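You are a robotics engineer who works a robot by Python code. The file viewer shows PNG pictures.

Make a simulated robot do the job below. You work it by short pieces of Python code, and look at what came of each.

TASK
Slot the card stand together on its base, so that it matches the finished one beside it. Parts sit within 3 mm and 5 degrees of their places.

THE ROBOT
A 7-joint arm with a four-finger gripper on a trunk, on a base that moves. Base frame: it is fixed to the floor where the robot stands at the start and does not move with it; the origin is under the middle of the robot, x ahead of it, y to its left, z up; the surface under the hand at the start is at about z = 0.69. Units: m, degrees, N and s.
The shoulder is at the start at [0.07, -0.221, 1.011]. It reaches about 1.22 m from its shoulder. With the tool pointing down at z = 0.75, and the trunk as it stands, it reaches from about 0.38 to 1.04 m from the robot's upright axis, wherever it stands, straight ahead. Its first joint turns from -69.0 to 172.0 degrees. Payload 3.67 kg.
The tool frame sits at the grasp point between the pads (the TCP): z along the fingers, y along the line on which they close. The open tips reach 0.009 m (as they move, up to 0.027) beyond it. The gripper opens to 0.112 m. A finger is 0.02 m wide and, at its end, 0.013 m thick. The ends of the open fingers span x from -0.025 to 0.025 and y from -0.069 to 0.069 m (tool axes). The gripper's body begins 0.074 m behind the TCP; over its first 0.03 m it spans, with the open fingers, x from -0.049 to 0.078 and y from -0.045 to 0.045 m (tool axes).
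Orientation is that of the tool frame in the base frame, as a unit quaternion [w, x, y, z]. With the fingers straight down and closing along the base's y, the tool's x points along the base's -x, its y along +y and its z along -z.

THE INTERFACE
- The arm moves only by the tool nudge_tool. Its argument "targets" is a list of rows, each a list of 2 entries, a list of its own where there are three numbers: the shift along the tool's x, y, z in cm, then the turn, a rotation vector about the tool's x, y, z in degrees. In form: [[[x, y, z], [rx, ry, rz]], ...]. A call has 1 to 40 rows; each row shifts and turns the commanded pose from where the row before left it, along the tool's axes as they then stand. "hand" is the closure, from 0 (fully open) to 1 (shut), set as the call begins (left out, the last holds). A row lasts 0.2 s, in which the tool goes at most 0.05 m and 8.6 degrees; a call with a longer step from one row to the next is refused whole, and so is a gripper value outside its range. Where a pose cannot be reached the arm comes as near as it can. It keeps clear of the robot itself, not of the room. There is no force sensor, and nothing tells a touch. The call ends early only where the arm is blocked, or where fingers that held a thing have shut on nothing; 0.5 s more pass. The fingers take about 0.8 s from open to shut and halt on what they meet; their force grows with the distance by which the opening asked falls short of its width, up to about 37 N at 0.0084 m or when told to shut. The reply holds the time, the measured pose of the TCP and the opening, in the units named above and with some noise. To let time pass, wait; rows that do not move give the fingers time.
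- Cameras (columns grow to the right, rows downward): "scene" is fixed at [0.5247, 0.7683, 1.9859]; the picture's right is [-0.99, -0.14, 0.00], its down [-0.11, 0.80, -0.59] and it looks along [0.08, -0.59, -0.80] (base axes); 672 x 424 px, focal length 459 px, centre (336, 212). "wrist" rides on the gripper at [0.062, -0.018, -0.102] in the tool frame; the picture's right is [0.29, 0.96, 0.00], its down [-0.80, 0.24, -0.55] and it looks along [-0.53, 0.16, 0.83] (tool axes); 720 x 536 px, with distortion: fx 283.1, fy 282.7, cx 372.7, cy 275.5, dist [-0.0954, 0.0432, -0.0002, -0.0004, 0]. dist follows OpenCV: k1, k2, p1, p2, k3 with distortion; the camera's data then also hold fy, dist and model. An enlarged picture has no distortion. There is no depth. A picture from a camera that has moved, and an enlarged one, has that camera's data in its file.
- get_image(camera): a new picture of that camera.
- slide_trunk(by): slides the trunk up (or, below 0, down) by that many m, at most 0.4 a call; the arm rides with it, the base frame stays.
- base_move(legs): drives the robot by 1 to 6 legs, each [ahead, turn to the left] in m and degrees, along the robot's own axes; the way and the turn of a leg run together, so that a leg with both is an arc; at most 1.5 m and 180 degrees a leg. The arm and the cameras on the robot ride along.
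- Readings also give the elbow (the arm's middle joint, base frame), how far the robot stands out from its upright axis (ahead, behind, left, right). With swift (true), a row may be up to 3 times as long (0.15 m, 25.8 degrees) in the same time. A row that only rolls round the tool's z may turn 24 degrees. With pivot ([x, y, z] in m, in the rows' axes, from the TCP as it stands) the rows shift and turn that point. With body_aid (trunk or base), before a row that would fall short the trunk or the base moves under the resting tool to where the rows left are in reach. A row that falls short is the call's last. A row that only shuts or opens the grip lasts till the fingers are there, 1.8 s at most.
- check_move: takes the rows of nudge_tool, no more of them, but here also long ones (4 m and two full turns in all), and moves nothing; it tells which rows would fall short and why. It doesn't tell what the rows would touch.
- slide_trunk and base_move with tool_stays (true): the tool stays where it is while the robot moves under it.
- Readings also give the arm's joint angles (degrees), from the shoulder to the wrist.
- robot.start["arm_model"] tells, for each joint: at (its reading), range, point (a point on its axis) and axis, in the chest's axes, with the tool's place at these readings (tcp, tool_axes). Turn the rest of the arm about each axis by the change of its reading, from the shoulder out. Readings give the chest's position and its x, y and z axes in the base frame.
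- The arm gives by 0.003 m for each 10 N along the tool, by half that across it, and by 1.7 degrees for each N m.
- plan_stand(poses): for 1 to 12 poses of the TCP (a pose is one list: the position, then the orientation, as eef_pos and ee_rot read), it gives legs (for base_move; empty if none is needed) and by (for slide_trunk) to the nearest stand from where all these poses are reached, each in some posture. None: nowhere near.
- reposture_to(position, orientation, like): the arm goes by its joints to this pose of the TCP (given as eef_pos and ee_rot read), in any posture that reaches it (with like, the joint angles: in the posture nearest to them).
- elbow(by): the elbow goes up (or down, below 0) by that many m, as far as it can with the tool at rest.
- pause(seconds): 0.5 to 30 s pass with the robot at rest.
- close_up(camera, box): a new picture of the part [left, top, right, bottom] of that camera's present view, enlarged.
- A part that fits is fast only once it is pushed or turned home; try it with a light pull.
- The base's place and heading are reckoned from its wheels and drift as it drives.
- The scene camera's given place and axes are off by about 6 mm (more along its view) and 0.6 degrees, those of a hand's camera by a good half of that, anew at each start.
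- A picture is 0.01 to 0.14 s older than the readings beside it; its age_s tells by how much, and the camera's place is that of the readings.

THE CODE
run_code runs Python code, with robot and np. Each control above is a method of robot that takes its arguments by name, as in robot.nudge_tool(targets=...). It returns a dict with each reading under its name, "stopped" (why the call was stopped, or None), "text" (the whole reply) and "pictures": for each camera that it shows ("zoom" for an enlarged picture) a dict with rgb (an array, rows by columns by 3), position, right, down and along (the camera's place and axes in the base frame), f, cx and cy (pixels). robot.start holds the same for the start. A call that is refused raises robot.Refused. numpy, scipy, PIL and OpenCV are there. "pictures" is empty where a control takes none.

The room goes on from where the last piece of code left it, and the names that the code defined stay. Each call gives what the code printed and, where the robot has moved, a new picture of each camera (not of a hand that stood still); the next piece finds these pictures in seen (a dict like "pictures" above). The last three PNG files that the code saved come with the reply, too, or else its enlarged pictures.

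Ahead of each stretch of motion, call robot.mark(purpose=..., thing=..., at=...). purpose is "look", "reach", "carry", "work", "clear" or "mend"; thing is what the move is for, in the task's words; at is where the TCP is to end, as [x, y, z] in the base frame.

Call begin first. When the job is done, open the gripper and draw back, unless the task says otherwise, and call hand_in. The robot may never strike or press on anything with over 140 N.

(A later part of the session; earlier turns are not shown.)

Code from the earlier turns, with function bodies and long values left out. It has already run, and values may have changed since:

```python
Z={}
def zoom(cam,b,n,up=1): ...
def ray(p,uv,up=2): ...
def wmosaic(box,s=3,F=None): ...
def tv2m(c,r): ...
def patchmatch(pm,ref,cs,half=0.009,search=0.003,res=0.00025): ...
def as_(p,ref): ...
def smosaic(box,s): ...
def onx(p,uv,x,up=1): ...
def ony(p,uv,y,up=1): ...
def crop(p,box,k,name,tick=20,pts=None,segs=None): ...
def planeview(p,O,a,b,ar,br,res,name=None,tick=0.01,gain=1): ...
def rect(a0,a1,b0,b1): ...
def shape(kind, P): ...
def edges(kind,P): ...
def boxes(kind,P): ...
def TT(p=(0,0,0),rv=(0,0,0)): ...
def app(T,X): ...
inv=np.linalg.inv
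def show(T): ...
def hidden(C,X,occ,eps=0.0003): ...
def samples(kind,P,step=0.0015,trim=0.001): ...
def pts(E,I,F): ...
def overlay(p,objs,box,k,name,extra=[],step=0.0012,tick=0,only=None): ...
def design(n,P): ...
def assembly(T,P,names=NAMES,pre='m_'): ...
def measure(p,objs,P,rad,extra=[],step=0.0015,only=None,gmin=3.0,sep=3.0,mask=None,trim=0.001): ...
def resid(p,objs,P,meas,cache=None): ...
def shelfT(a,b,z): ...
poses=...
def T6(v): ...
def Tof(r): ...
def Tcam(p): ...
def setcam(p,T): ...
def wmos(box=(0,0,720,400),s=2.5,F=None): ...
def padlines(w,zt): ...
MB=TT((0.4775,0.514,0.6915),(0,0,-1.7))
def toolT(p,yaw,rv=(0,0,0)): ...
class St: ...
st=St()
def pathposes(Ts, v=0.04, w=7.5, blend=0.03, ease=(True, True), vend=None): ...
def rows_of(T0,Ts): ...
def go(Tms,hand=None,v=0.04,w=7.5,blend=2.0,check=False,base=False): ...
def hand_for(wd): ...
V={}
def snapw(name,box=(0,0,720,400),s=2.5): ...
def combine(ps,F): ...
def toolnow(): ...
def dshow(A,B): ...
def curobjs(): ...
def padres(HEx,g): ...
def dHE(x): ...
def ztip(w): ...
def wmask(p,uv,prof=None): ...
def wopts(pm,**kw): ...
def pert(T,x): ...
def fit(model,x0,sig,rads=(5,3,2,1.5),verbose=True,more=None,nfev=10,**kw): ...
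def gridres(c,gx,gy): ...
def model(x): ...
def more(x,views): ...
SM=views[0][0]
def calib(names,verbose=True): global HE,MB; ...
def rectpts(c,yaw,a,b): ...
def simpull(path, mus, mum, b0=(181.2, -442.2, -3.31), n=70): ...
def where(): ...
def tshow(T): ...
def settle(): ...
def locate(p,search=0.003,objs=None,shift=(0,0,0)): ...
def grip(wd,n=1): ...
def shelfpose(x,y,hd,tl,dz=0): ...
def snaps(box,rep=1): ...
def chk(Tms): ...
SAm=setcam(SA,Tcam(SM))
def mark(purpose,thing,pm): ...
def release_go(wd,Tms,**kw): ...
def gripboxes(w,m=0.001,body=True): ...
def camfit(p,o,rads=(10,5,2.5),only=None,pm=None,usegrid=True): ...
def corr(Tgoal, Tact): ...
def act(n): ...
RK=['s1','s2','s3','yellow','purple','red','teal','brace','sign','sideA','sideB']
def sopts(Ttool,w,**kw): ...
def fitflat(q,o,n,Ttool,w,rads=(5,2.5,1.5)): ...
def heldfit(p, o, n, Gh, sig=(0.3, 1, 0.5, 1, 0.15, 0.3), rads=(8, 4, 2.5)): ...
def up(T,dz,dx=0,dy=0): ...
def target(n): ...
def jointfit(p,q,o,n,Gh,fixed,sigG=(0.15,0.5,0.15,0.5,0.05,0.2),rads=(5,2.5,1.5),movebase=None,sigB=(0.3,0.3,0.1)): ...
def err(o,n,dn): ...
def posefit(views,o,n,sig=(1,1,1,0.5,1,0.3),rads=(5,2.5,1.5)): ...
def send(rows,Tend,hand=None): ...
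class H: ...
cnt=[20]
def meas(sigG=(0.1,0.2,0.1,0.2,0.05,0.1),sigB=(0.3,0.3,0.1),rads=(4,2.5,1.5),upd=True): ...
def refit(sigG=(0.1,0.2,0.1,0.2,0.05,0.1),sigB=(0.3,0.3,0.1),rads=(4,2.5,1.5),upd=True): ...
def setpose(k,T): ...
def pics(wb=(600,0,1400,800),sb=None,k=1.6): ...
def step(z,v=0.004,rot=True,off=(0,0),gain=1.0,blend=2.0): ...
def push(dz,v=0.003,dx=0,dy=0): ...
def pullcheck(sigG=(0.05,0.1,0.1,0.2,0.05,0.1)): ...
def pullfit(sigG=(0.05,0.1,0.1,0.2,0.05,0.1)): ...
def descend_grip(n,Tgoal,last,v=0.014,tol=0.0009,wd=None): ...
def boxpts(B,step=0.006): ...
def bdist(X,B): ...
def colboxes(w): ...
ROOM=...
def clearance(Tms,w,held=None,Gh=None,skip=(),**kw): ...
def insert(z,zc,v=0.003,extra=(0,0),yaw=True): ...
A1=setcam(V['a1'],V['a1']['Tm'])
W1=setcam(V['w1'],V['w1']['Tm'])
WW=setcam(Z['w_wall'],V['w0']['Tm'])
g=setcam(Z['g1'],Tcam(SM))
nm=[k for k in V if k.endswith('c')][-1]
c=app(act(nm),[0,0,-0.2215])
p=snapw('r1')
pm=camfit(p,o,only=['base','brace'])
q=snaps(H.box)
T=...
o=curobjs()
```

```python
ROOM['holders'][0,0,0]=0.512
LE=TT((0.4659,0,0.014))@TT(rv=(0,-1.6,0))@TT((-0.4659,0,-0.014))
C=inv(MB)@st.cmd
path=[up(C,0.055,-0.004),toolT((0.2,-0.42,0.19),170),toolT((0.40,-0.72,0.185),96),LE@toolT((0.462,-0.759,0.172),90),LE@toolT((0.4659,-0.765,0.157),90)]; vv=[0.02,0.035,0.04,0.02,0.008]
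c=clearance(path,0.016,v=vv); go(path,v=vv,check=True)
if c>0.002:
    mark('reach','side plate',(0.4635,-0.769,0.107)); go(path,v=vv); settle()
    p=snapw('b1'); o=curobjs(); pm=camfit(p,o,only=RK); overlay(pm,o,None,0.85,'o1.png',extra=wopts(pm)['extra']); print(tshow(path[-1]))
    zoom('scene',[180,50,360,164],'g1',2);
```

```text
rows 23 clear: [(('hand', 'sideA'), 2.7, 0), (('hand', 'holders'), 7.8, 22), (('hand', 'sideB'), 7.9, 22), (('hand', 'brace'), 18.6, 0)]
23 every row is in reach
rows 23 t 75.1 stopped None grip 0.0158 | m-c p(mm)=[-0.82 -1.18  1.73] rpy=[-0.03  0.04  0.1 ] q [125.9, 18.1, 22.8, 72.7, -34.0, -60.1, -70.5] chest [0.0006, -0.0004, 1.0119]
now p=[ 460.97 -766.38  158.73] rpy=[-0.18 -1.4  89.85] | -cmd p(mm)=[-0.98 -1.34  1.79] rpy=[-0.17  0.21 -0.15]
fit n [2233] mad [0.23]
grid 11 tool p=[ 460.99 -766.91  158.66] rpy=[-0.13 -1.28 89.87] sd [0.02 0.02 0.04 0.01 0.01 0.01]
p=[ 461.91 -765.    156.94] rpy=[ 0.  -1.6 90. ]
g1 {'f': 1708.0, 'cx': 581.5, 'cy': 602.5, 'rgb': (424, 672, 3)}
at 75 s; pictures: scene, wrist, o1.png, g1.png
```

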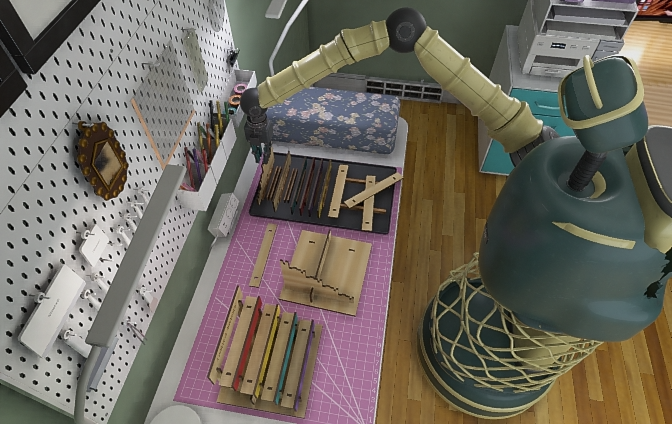

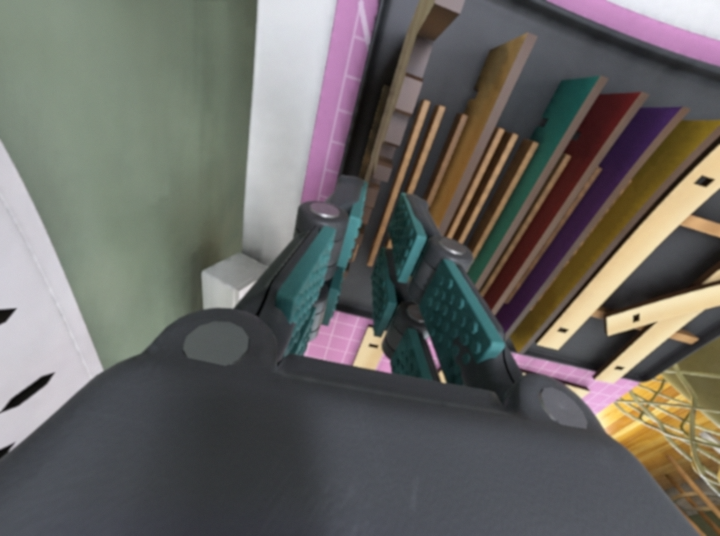

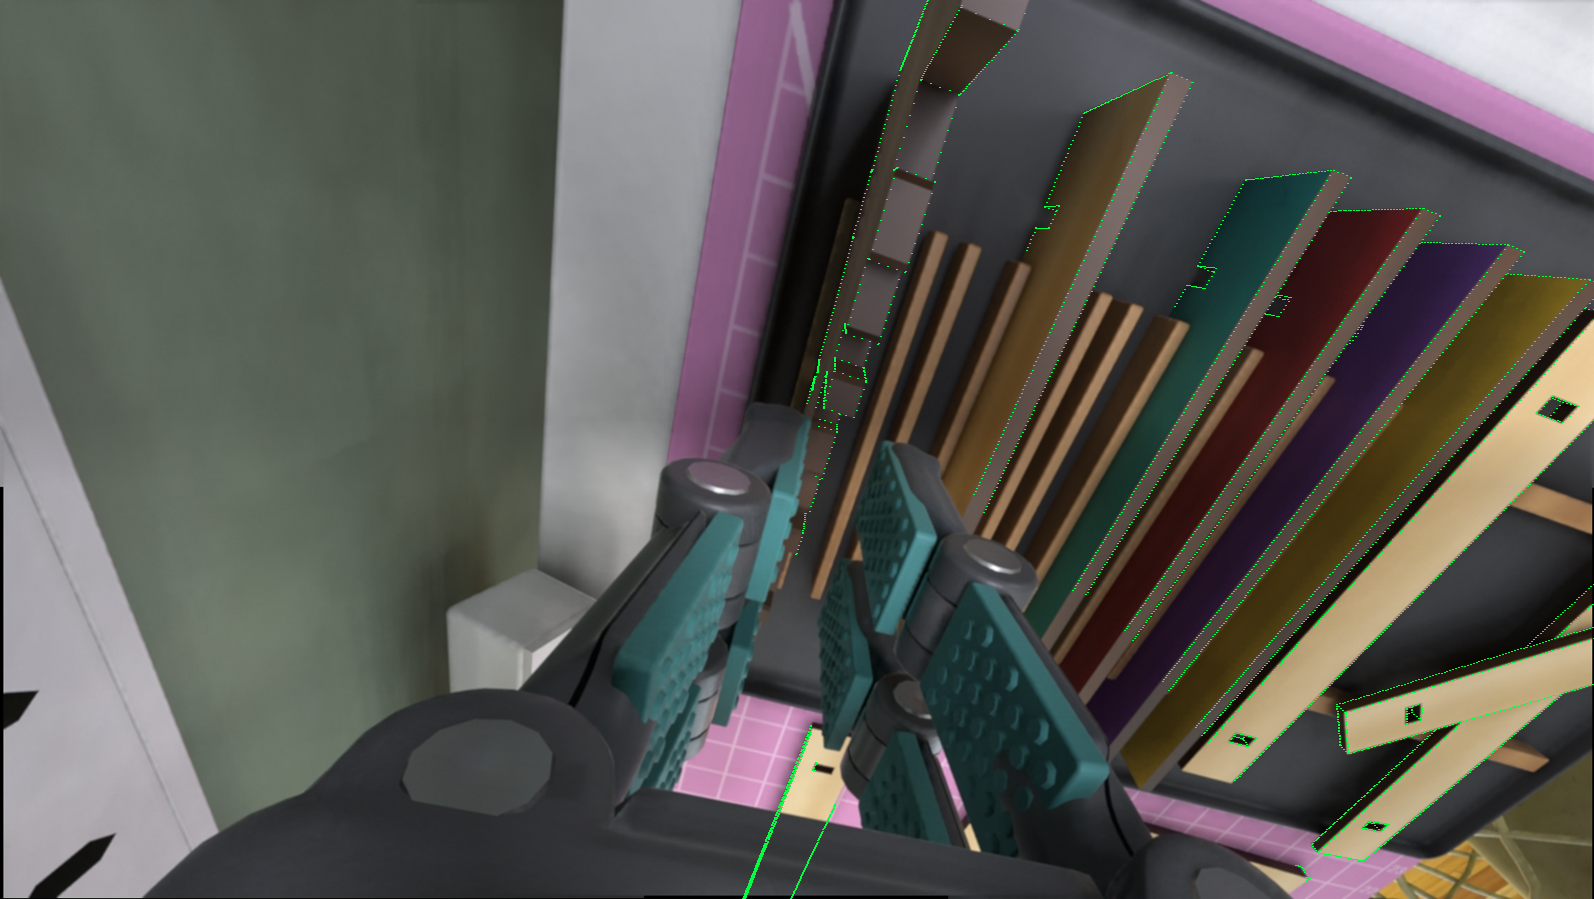

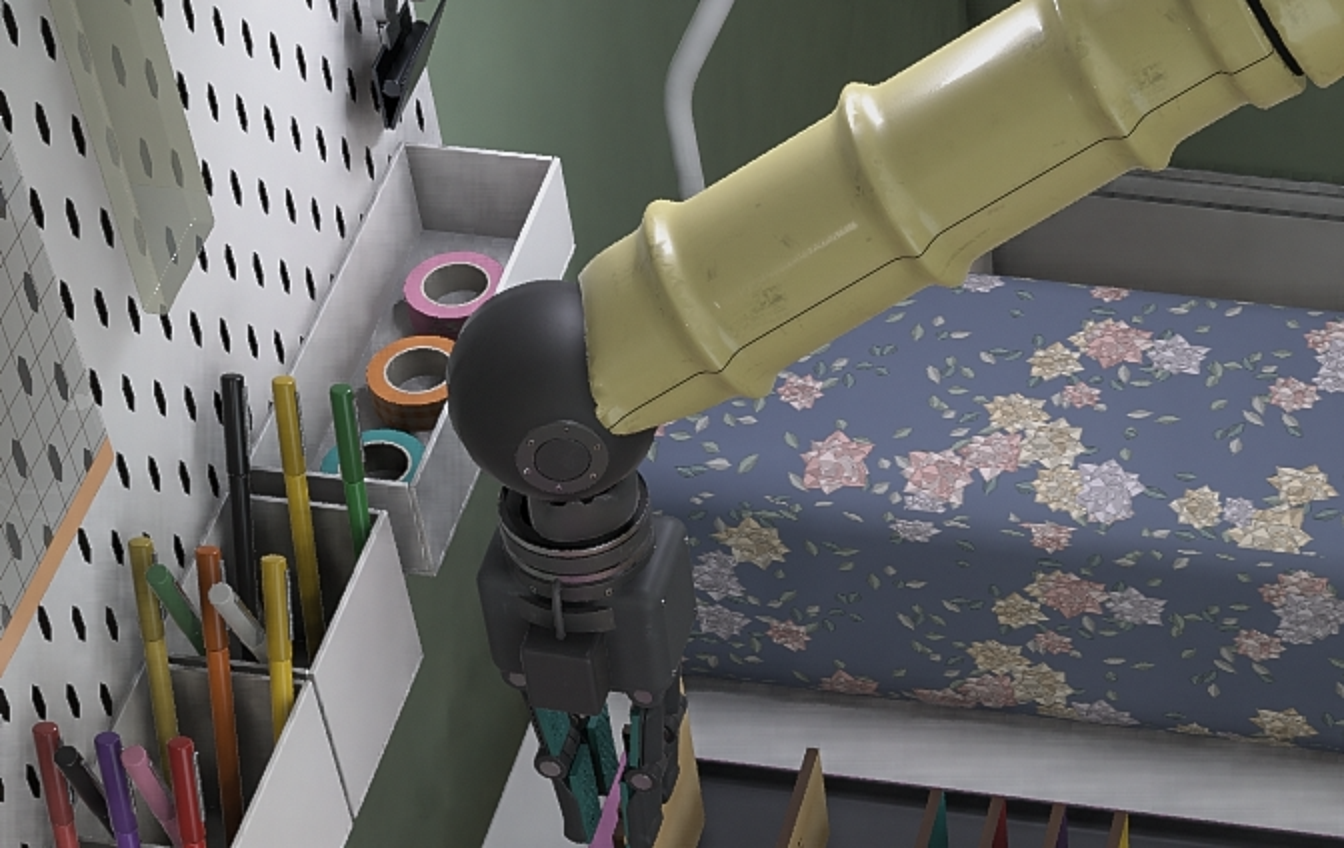

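```python
def descend_grip(n,Tgoal,last,v=0.014,tol=0.0009,wd=None,hand=None,via=[]):
    go([corr(T,act(last)) for T in via+[Tgoal]],v=v,hand=hand); settle()
    cnt[0]+=1; nm='g%d'%cnt[0]; p=snapw(nm); o=curobjs(); pm=camfit(p,o,only=RK); H.last=nm
    e=(inv(Tgoal)@act(nm))[:3,3]; print('grasp offset (tool)',(e*1000).round(2))
    if abs(e[1])>tol:
        T=st.cmd@TT((0,-e[1],0)); send(rows_of(st.cmd,[T])+[[[0,0,0],[0,0,0]]]*2,T,hand=1.0 if wd is None else hand_for(wd))
    else: grip(wd,3)
    settle(); RK.remove(n)
    nm+='c'; p=snapw(nm); pm=camfit(p,o,only=RK); H.last=nm; H.n=n
    H.G=inv(act(nm))@o[n][1]; print('G0',show(H.G))
    return p,pm,o
GA=H.G.copy()
p,pm,o=descend_grip('sideB',LE@toolT((0.4659,-0.769,0.104),90),'b1',hand=hand_for(0.021),via=[LE@toolT((0.467,-0.767,0.152),90)],v=[0.004,0.014])
H.G=inv(act(H.last))@LE@o['sideB'][1]
H.G=heldfit(p,o,'sideB',H.G,sig=(0.2,1,0.1,1,0.02,0.5),rads=(14,8,4,2.5)); print(show(H.G)); o['sideB']=('side',act(H.last)@H.G)
overlay(pm,o,None,0.85,'o1.png',extra=wopts(pm)['extra']); zoom('scene',[180,70,360,184],'g1',1.5);
```

```text
rows 8 t 77.2 stopped None grip 0.0208 | m-c p(mm)=[-0.23 -0.59  1.72] rpy=[-0.15  0.2  -0.2 ] q [122.6, 17.9, 22.0, 73.0, -34.6, -55.6, -70.3] chest [0.0006, -0.0003, 1.0119]
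now p=[ 464.66 -769.3   103.22] rpy=[-0.   -1.79 89.7 ] | -cmd p(mm)=[ 0.28 -2.22  0.96] rpy=[-0.12  0.13 -0.43]
fit n [1646] mad [0.23]
grid 3 tool p=[ 462.97 -769.55  104.11] rpy=[ 0.02 -1.78 89.86] sd [0.01 0.03 0.03 0.01 0.01 0.01]
grasp offset (tool) [ 0.55  0.41 -0.15]
rows 3 t 78.1 stopped None grip 0.0063 | m-c p(mm)=[-0.23 -0.29  2.12] rpy=[-0.15  0.2  -0.2 ] q [122.6, 17.9, 22.0, 73.1, -34.6, -55.7, -70.3] chest [0.0007, -0.0004, 1.0119]
now p=[ 464.59 -768.95  103.7 ] rpy=[-0.02 -1.78 89.74] | -cmd p(mm)=[ 0.23 -1.87  1.44] rpy=[-0.14  0.14 -0.4 ]
fit n [1374] mad [0.19]
grid 2 tool p=[ 463.15 -768.76  104.39] rpy=[-0.02 -1.91 89.95] sd [0.03 0.07 0.06 0.02 0.01 0.01]
G0 p(mm)=[-9.    0.33 91.83] rpy=[178.09  -0.02  -0.05]
fit n [177] mad [0.19]
held d [ 0.2   0.33 -0.41 -0.38  0.01 -0.07] sd [0.05 0.03 0.07 0.01 0.02 0.02]
p(mm)=[-8.79  0.62 91.41] rpy=[179.31  -0.02  -0.12]
g1 {'f': 1708.0, 'cx': 581.5, 'cy': 528.1, 'rgb': (424, 672, 3)}
at 78 s; pictures: scene, wrist, o1.png, g1.png
```

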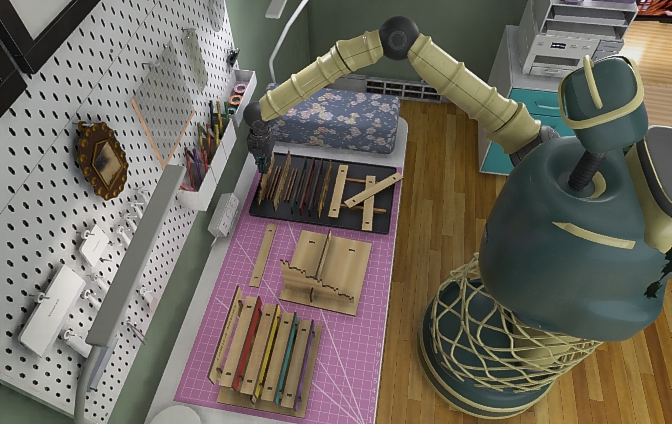

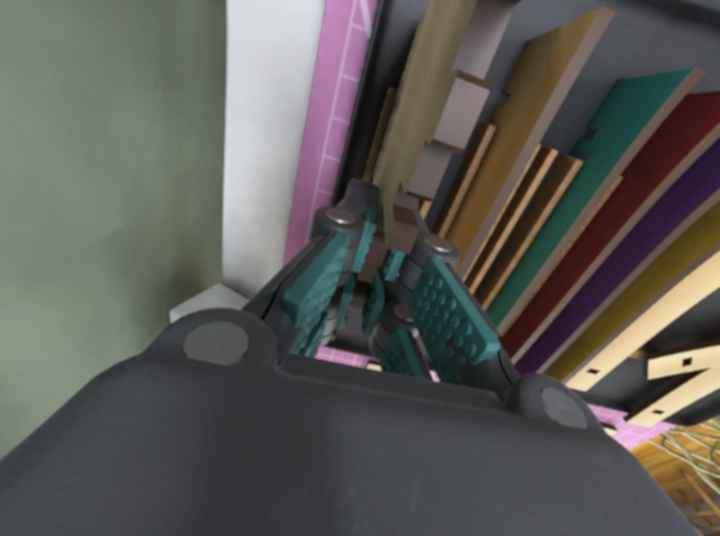

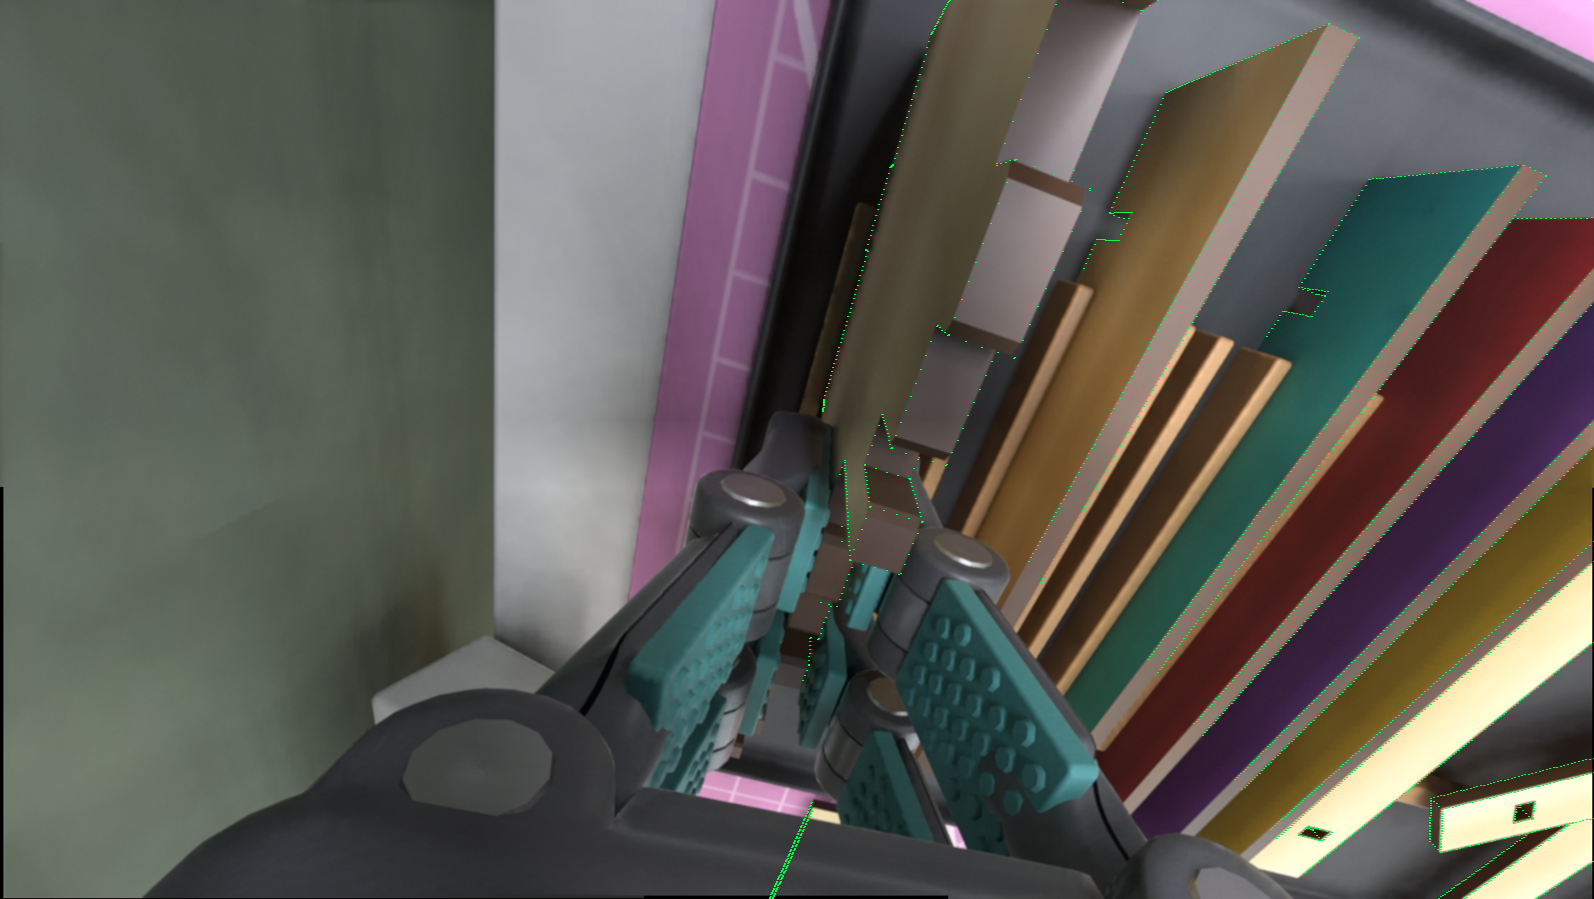

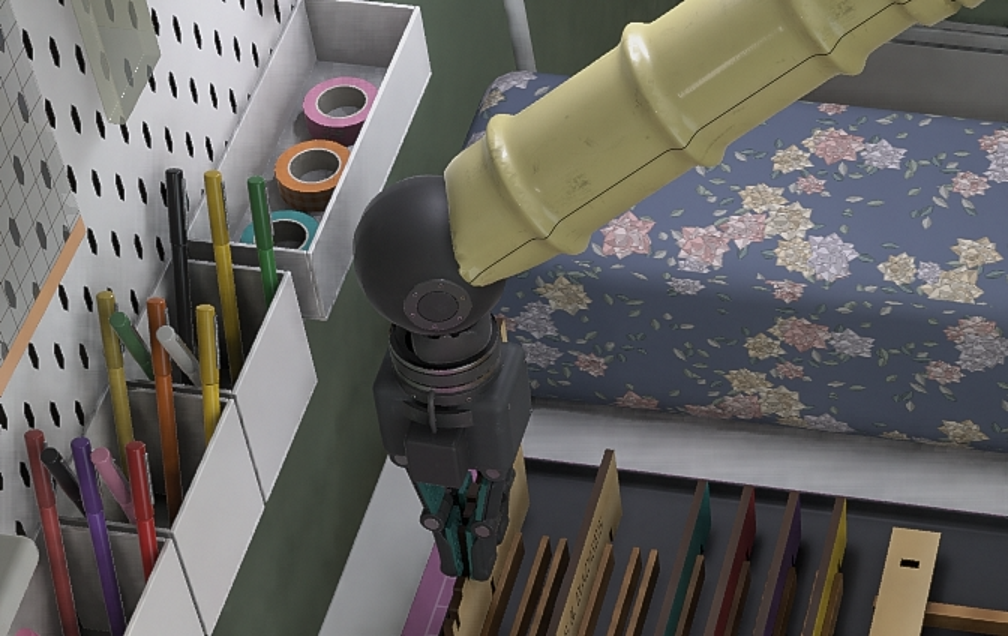

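```python
q=snaps(H.box,rep=2); o=curobjs(); fitflat(q,o,'base',act(H.last),0.006); o=curobjs()
setpose('brace',posefit([(q,sopts(act(H.last),0.006,trim=0.0015))],o,'brace',sig=(0.5,0.5,0.05,0.02,1,0.3)))
poses['sideA'][1][2]=9; poses['sideA'][1][3:5]=0
setpose('sideA',posefit([(q,sopts(act(H.last),0.006,trim=0.0015))],curobjs(),'sideA',sig=(0.5,0.5,0.03,0.5,0.02,0.3))); o=curobjs(); Eb=err(o,'brace','brace'); err(o,'sideA','sideL')
H.dn='sideR'; C=inv(MB)@st.cmd; Tg=up(target(H.dn)@inv(H.G),0,0.001,0.002); print(tshow(Tg))
path=[up(C,0.028,-0.0003),up(C,0.09,-0.012),toolT((0.39,-0.73,0.205),98),toolT((0.25,-0.6,0.205),150),up(Tg,0.09),up(Tg,0.063)]; vv=[0.006,0.02,0.035,0.04,0.035,0.007]
c=clearance(path,0.006,'sideB',H.G,v=vv); go(path,v=vv,check=True)
if c>0.002:
    mark('carry','side plate',Tg[:3,3]); go(path,v=vv); settle()
    meas(sigG=(0.3,1,0.2,1,0.15,0.2),rads=(8,5,3,1.5)); print(show(H.G)); pics(wb=None,k=1.3)
```

```text
fit n [671] mad [0.05]
base [ 182.04 -442.6     9.      0.      0.     -3.75]
fit n [470] mad [0.04]
brace d [-0.38 -0.43 -0.    0.    0.01  0.1 ] sd [0.03 0.1  0.05 0.02 0.05 0.01]
fit n [635] mad [0.08]
sideA d [ 0.26 -0.18 -0.    0.   -0.    0.02] sd [0.03 0.06 0.03 0.04 0.02 0.03]
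ERR brace p(mm)=[-0.   -0.16 -0.  ] rpy=[-0.    0.1   0.09]
ERR sideA p(mm)=[-0.29  0.08 -0.  ] rpy=[ 0.   -0.   -0.14]
p=[ 185.87 -531.49  100.42] rpy=[  0.69  -0.06 176.13]
rows 27 clear: [(('hand', 'holders'), 7.2, 4), (('part', 'brace'), 13.0, 26)]
27 every row is in reach
rows 27 t 84.0 stopped None grip 0.0063 | m-c p(mm)=[-2.01 -0.84  0.38] rpy=[ 0.02  0.03 -0.1 ] q [135.5, 18.0, 42.1, 112.1, -52.0, -52.6, -112.2] chest [-0.0004, -0.0001, 1.0103]
now p=[ 184.56 -534.59  163.36] rpy=[  0.52  -0.03 175.99] | -cmd p(mm)=[-1.41 -3.06 -0.06] rpy=[-0.17  0.04 -0.14]
fit n [719] mad [0.15]
grid 27 tool p=[ 185.54 -534.81  164.58] rpy=[  0.58   0.07 175.95] sd [0.05 0.06 0.04 0.01 0.01 0.01]
fit n [874, 2131] mad [0.14, 0.07]
cam [ 0.05 -0.01 -0.03 -0.    0.01 -0.  ] held [ 0.12 -0.33 -0.22  0.19  0.02  0.07] sd [0.04 0.03 0.06 0.01 0.02 0.02] base [ 0.01 -0.02 -0.01]
ERR sideB p(mm)=[ 0.7  -1.1  64.39] rpy=[ 0.07  0.12 -0.25]
act-cmd p(mm)=[-0.3  -3.33  1.15] rpy=[-0.11  0.14 -0.18]
p(mm)=[-8.67  0.29 91.19] rpy=[179.5   -0.    -0.04]
at 84 s; pictures: scene, wrist, o1.png, o2.png
```

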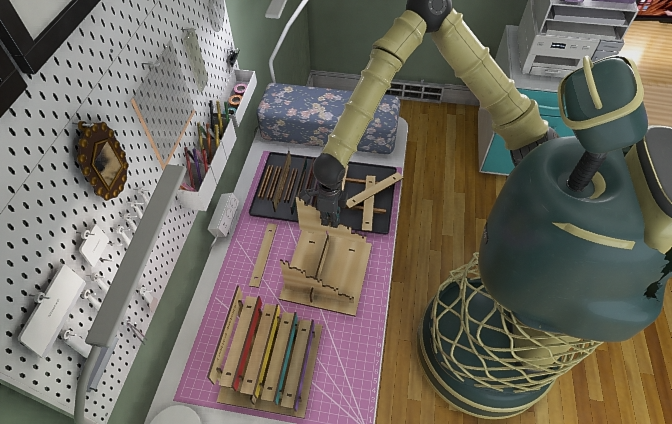

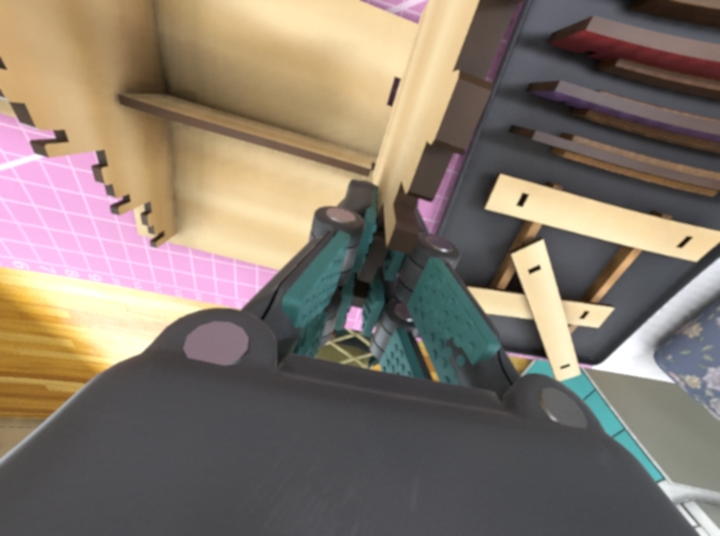

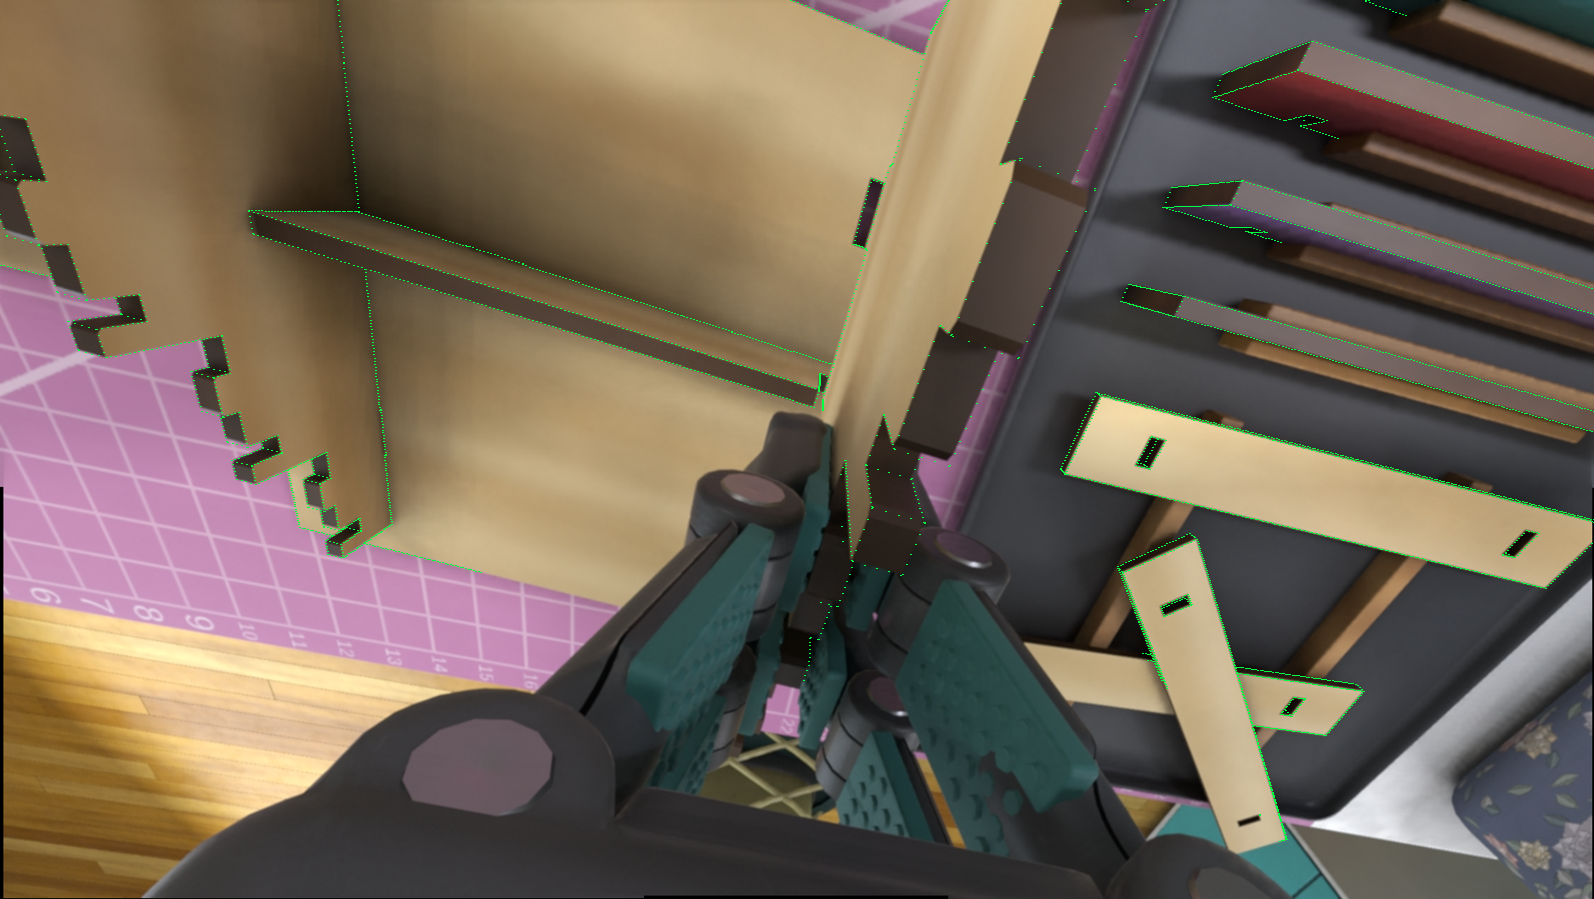

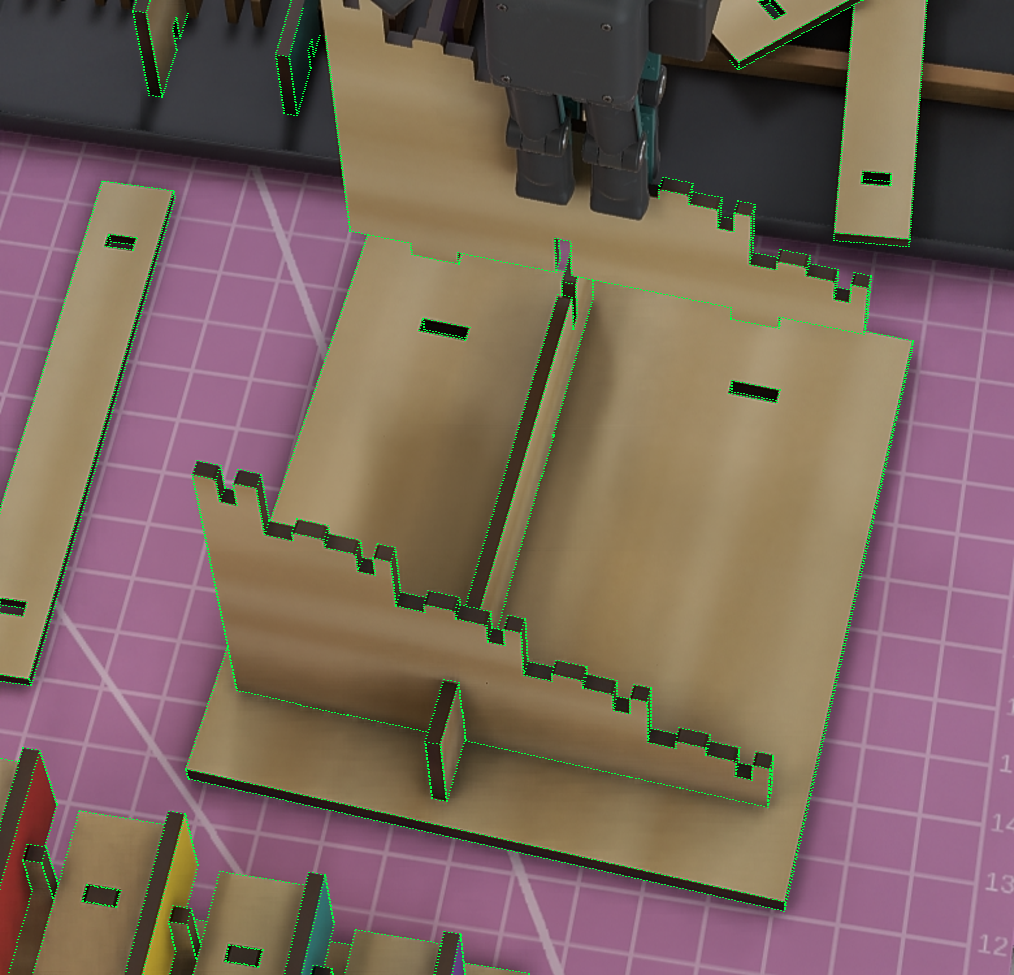

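```python
step(53,off=(0.2,-0.1)); E=meas()
mark('work','side plate',Tg[:3,3])
if np.abs(E[:2,3]*1000).max()<1.5:
    insert(11.5,52,v=0.005); meas()
pics(wb=None,k=1.2)
```

```text
dcmd p(mm)=[ -0.61   1.2  -11.37] rpy=[-0.08 -0.11  0.25]
rows 5 t 85.5 stopped None grip 0.0063 | m-c p(mm)=[-2.24 -1.85 -0.95] rpy=[ 0.11  0.26 -0.  ] q [134.7, 17.5, 41.6, 112.3, -52.7, -51.4, -112.1] chest [-0.0004, -0.0002, 1.0103]
now p=[ 183.19 -531.39  152.65] rpy=[  0.66   0.18 176.48] | -cmd p(mm)=[-2.11 -1.02  0.61] rpy=[0.06 0.35 0.09]
fit n [658] mad [0.13]
grid 24 tool p=[ 183.32 -533.34  151.36] rpy=[  0.6    0.09 176.13] sd [0.05 0.07 0.06 0.01 0.01 0.01]
fit n [820, 2113] mad [0.14, 0.06]
cam [-0.06 -0.03 -0.01  0.01 -0.01 -0.  ] held [-0.02 -0.05  0.03  0.01 -0.01  0.02] sd [0.04 0.03 0.05 0.01 0.02 0.02] base [-0.01 -0.   -0.  ]
ERR sideB p(mm)=[-1.7   0.27 51.13] rpy=[ 0.1   0.13 -0.1 ]
act-cmd p(mm)=[-1.98 -3.07 -0.71] rpy=[-0.01  0.25 -0.26]
at 85 s; pictures: scene, wrist, o1.png, o2.png
```

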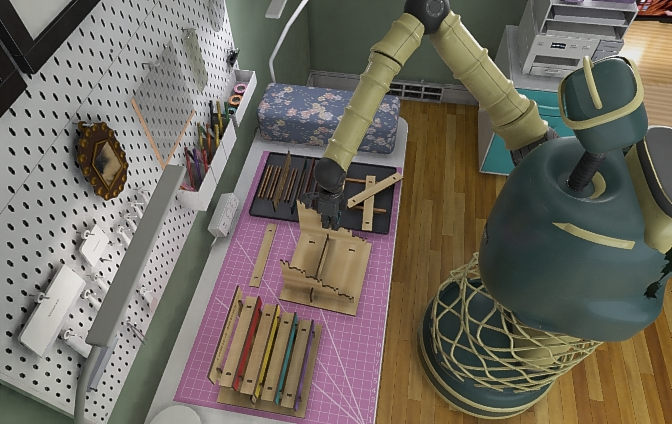

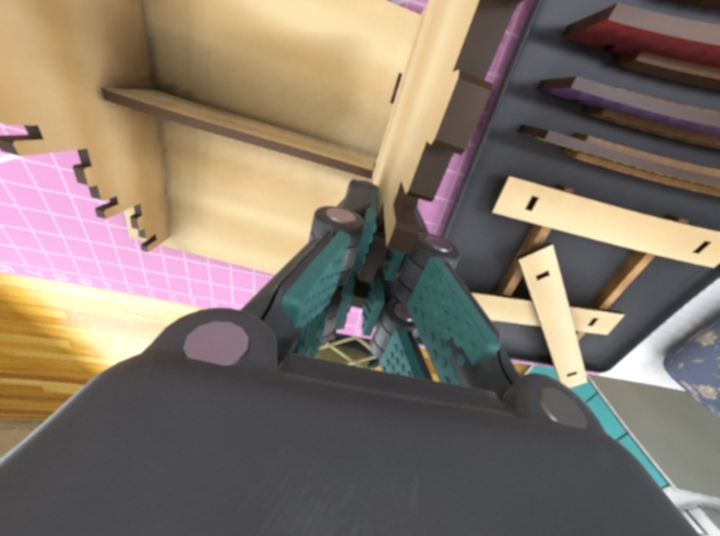

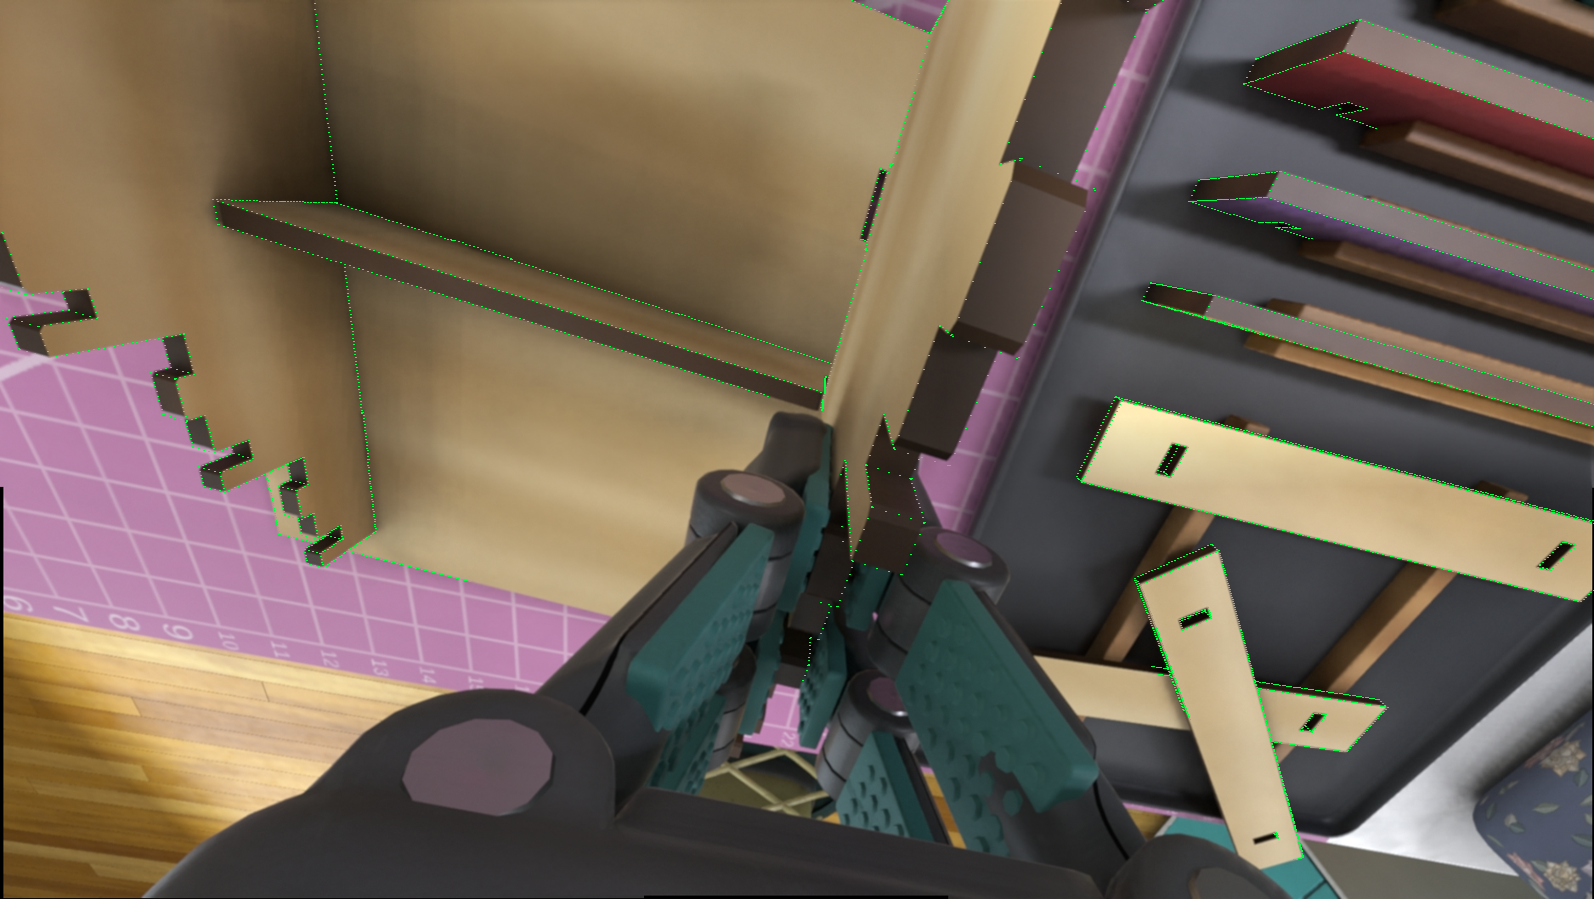

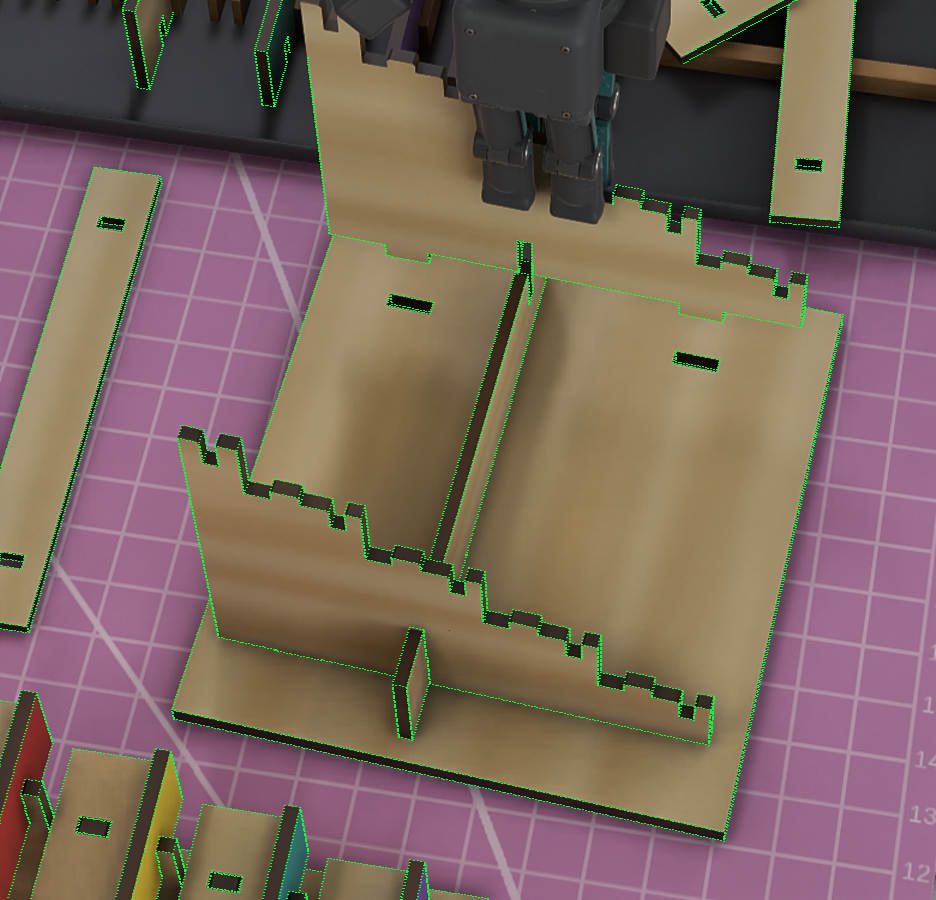

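```python
insert(11.5,51,v=0.005,extra=(-0.3,0)); meas(); pics(wb=None,k=1.2)
```

```text
rows 11 t 88.0 stopped None grip 0.0063 | m-c p(mm)=[-1.09 -0.13  2.09] rpy=[ 0.11  0.26 -0.1 ] q [132.0, 16.3, 40.2, 112.4, -55.4, -48.3, -110.5] chest [0.0007, -0.0, 1.0115]
now p=[ 185.67 -533.38  114.22] rpy=[  0.66   0.06 176.45] | -cmd p(mm)=[-1.05 -2.69  1.82] rpy=[ 0.05  0.23 -0.03]
fit n [521] mad [0.11]
grid 13 tool p=[ 185.5  -533.21  113.94] rpy=[  0.59   0.11 176.44] sd [0.05 0.1  0.08 0.02 0.02 0.01]
fit n [655, 2072] mad [0.12, 0.07]
cam [ 0.06  0.06 -0.15  0.02  0.01  0.02] held [-0.01  0.07  0.03 -0.02 -0.   -0.01] sd [0.04 0.04 0.05 0.01 0.02 0.02] base [ 0.04 -0.01  0.  ]
ERR sideB p(mm)=[ 0.44  0.52 13.56] rpy=[0.08 0.17 0.24]
act-cmd p(mm)=[-1.09 -2.49  1.38] rpy=[-0.    0.28 -0.03]
at 88 s; pictures: scene, wrist, o1.png, o2.png
```

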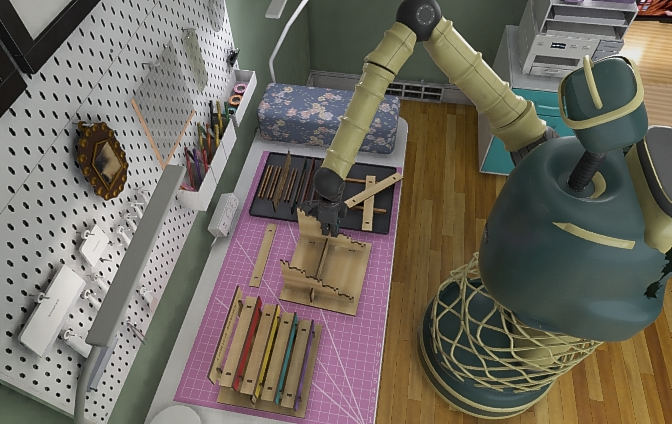

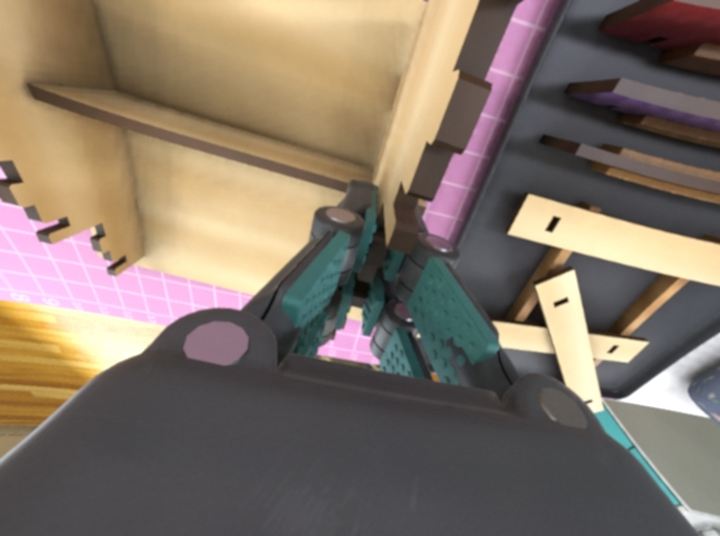

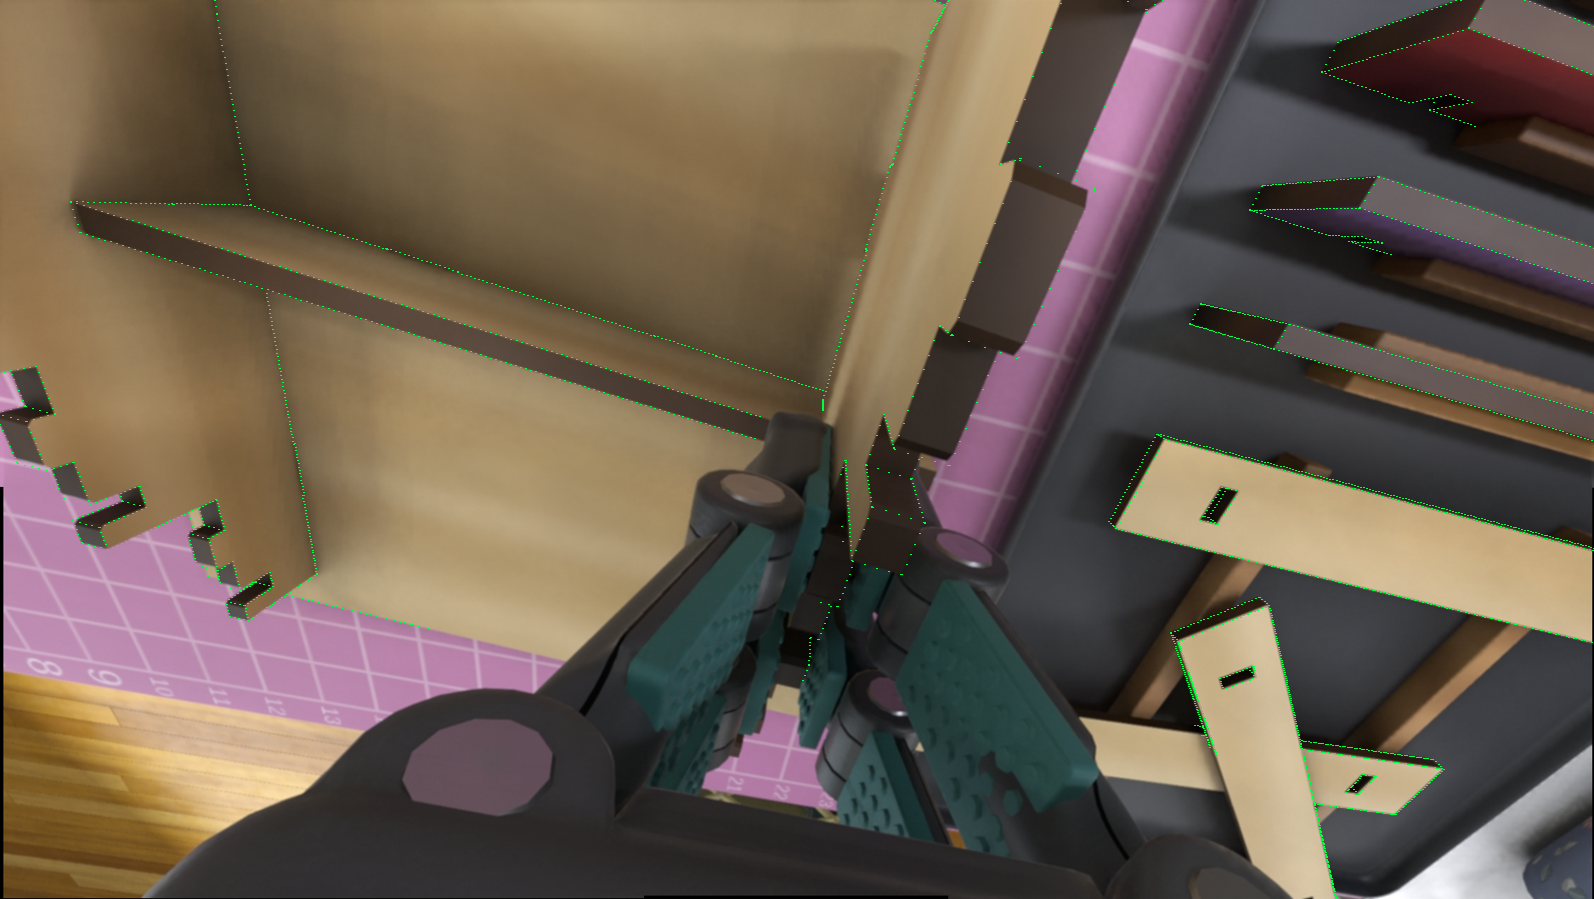

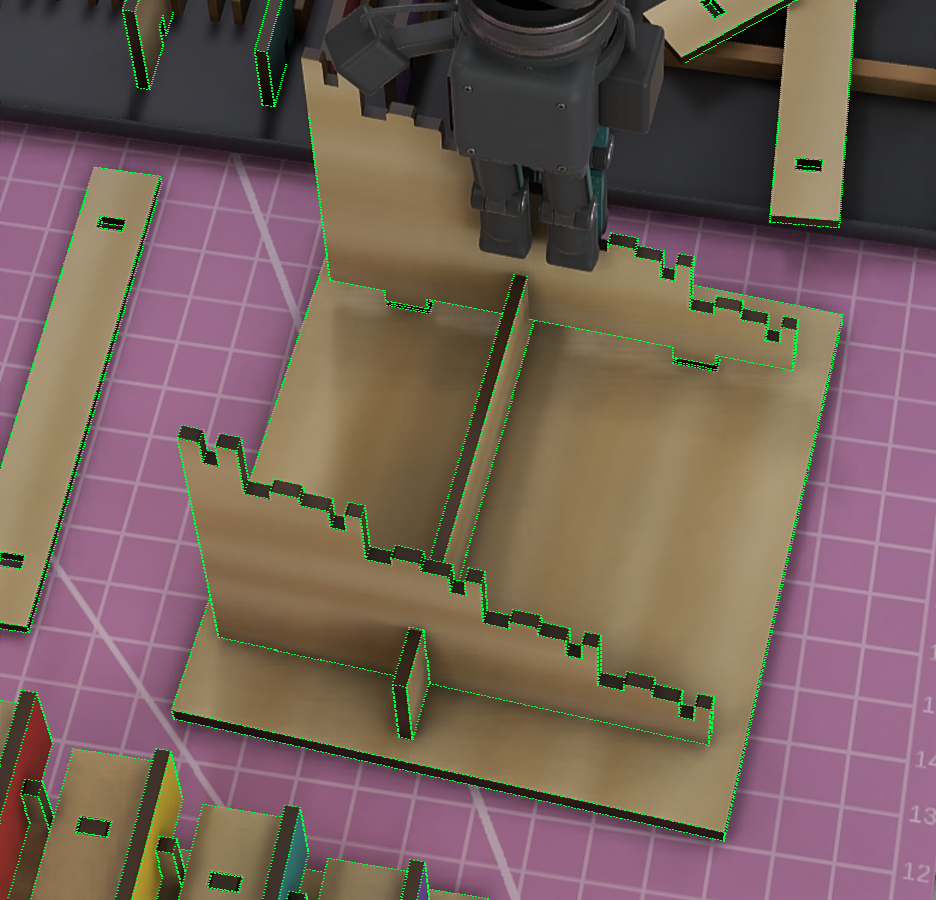

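```python
def trim(dx,dy,dz,dyaw=0,n=2):
    # shift in the base plate's axes (mm), turn about the part's centre
    Tp=act(H.last)@H.G; C=inv(MB)@st.cmd; d=T6(poses['base'][1])[:3,:3]@np.array([dx,dy,dz])/1000
    T=TT(d)@TT(Tp[:3,3])@TT(rv=(0,0,dyaw))@TT(-Tp[:3,3])@C
    go([T],v=np.linalg.norm(d)/n*1.05+1e-6,blend=0.02); settle()
def taberr(us): return [(round(float(app(H.E,[u/1000,0,-0.008])[1]*1000),2)) for u in us]
trim(-0.2,-0.6,-3.0,-0.3); meas(); print(taberr([-60,75]))
if np.abs(taberr([-60,75])).max()<0.35:
    trim(0,-H.E[1,3]*1000,1.5-H.E[2,3]*1000,n=4); meas(sigG=(0.1,0.2,0.3,0.3,0.1,0.1))
pics(wb=None,k=1.2)
```

```text
rows 2 t 88.7 stopped None grip 0.0063 | m-c p(mm)=[-0.24 -0.6   1.99] rpy=[0.11 0.25 0.2 ] q [131.8, 16.3, 40.1, 112.4, -55.5, -48.1, -110.4] chest [0.0006, 0.0001, 1.0114]
now p=[ 186.29 -533.88  113.17] rpy=[  0.71   0.11 176.37] | -cmd p(mm)=[-0.2  -2.58  3.76] rpy=[0.11 0.28 0.19]
fit n [513] mad [0.13]
grid 13 tool p=[ 185.63 -533.71  111.72] rpy=[  0.56   0.1  176.38] sd [0.06 0.1  0.08 0.02 0.02 0.01]
fit n [652, 2057] mad [0.15, 0.09]
cam [ 0.14  0.18 -0.34  0.04  0.02  0.07] held [ 0.02  0.04  0.02 -0.01  0.   -0.02] sd [0.04 0.04 0.05 0.01 0.02 0.02] base [ 0.06 -0.    0.04]
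ERR sideB p(mm)=[ 0.56  0.09 11.14] rpy=[0.07 0.17 0.2 ]
act-cmd p(mm)=[-0.66 -2.24  1.98] rpy=[-0.01  0.29  0.26]
[-0.11, 0.37]
at 89 s; pictures: scene, wrist, o1.png, o2.png
```

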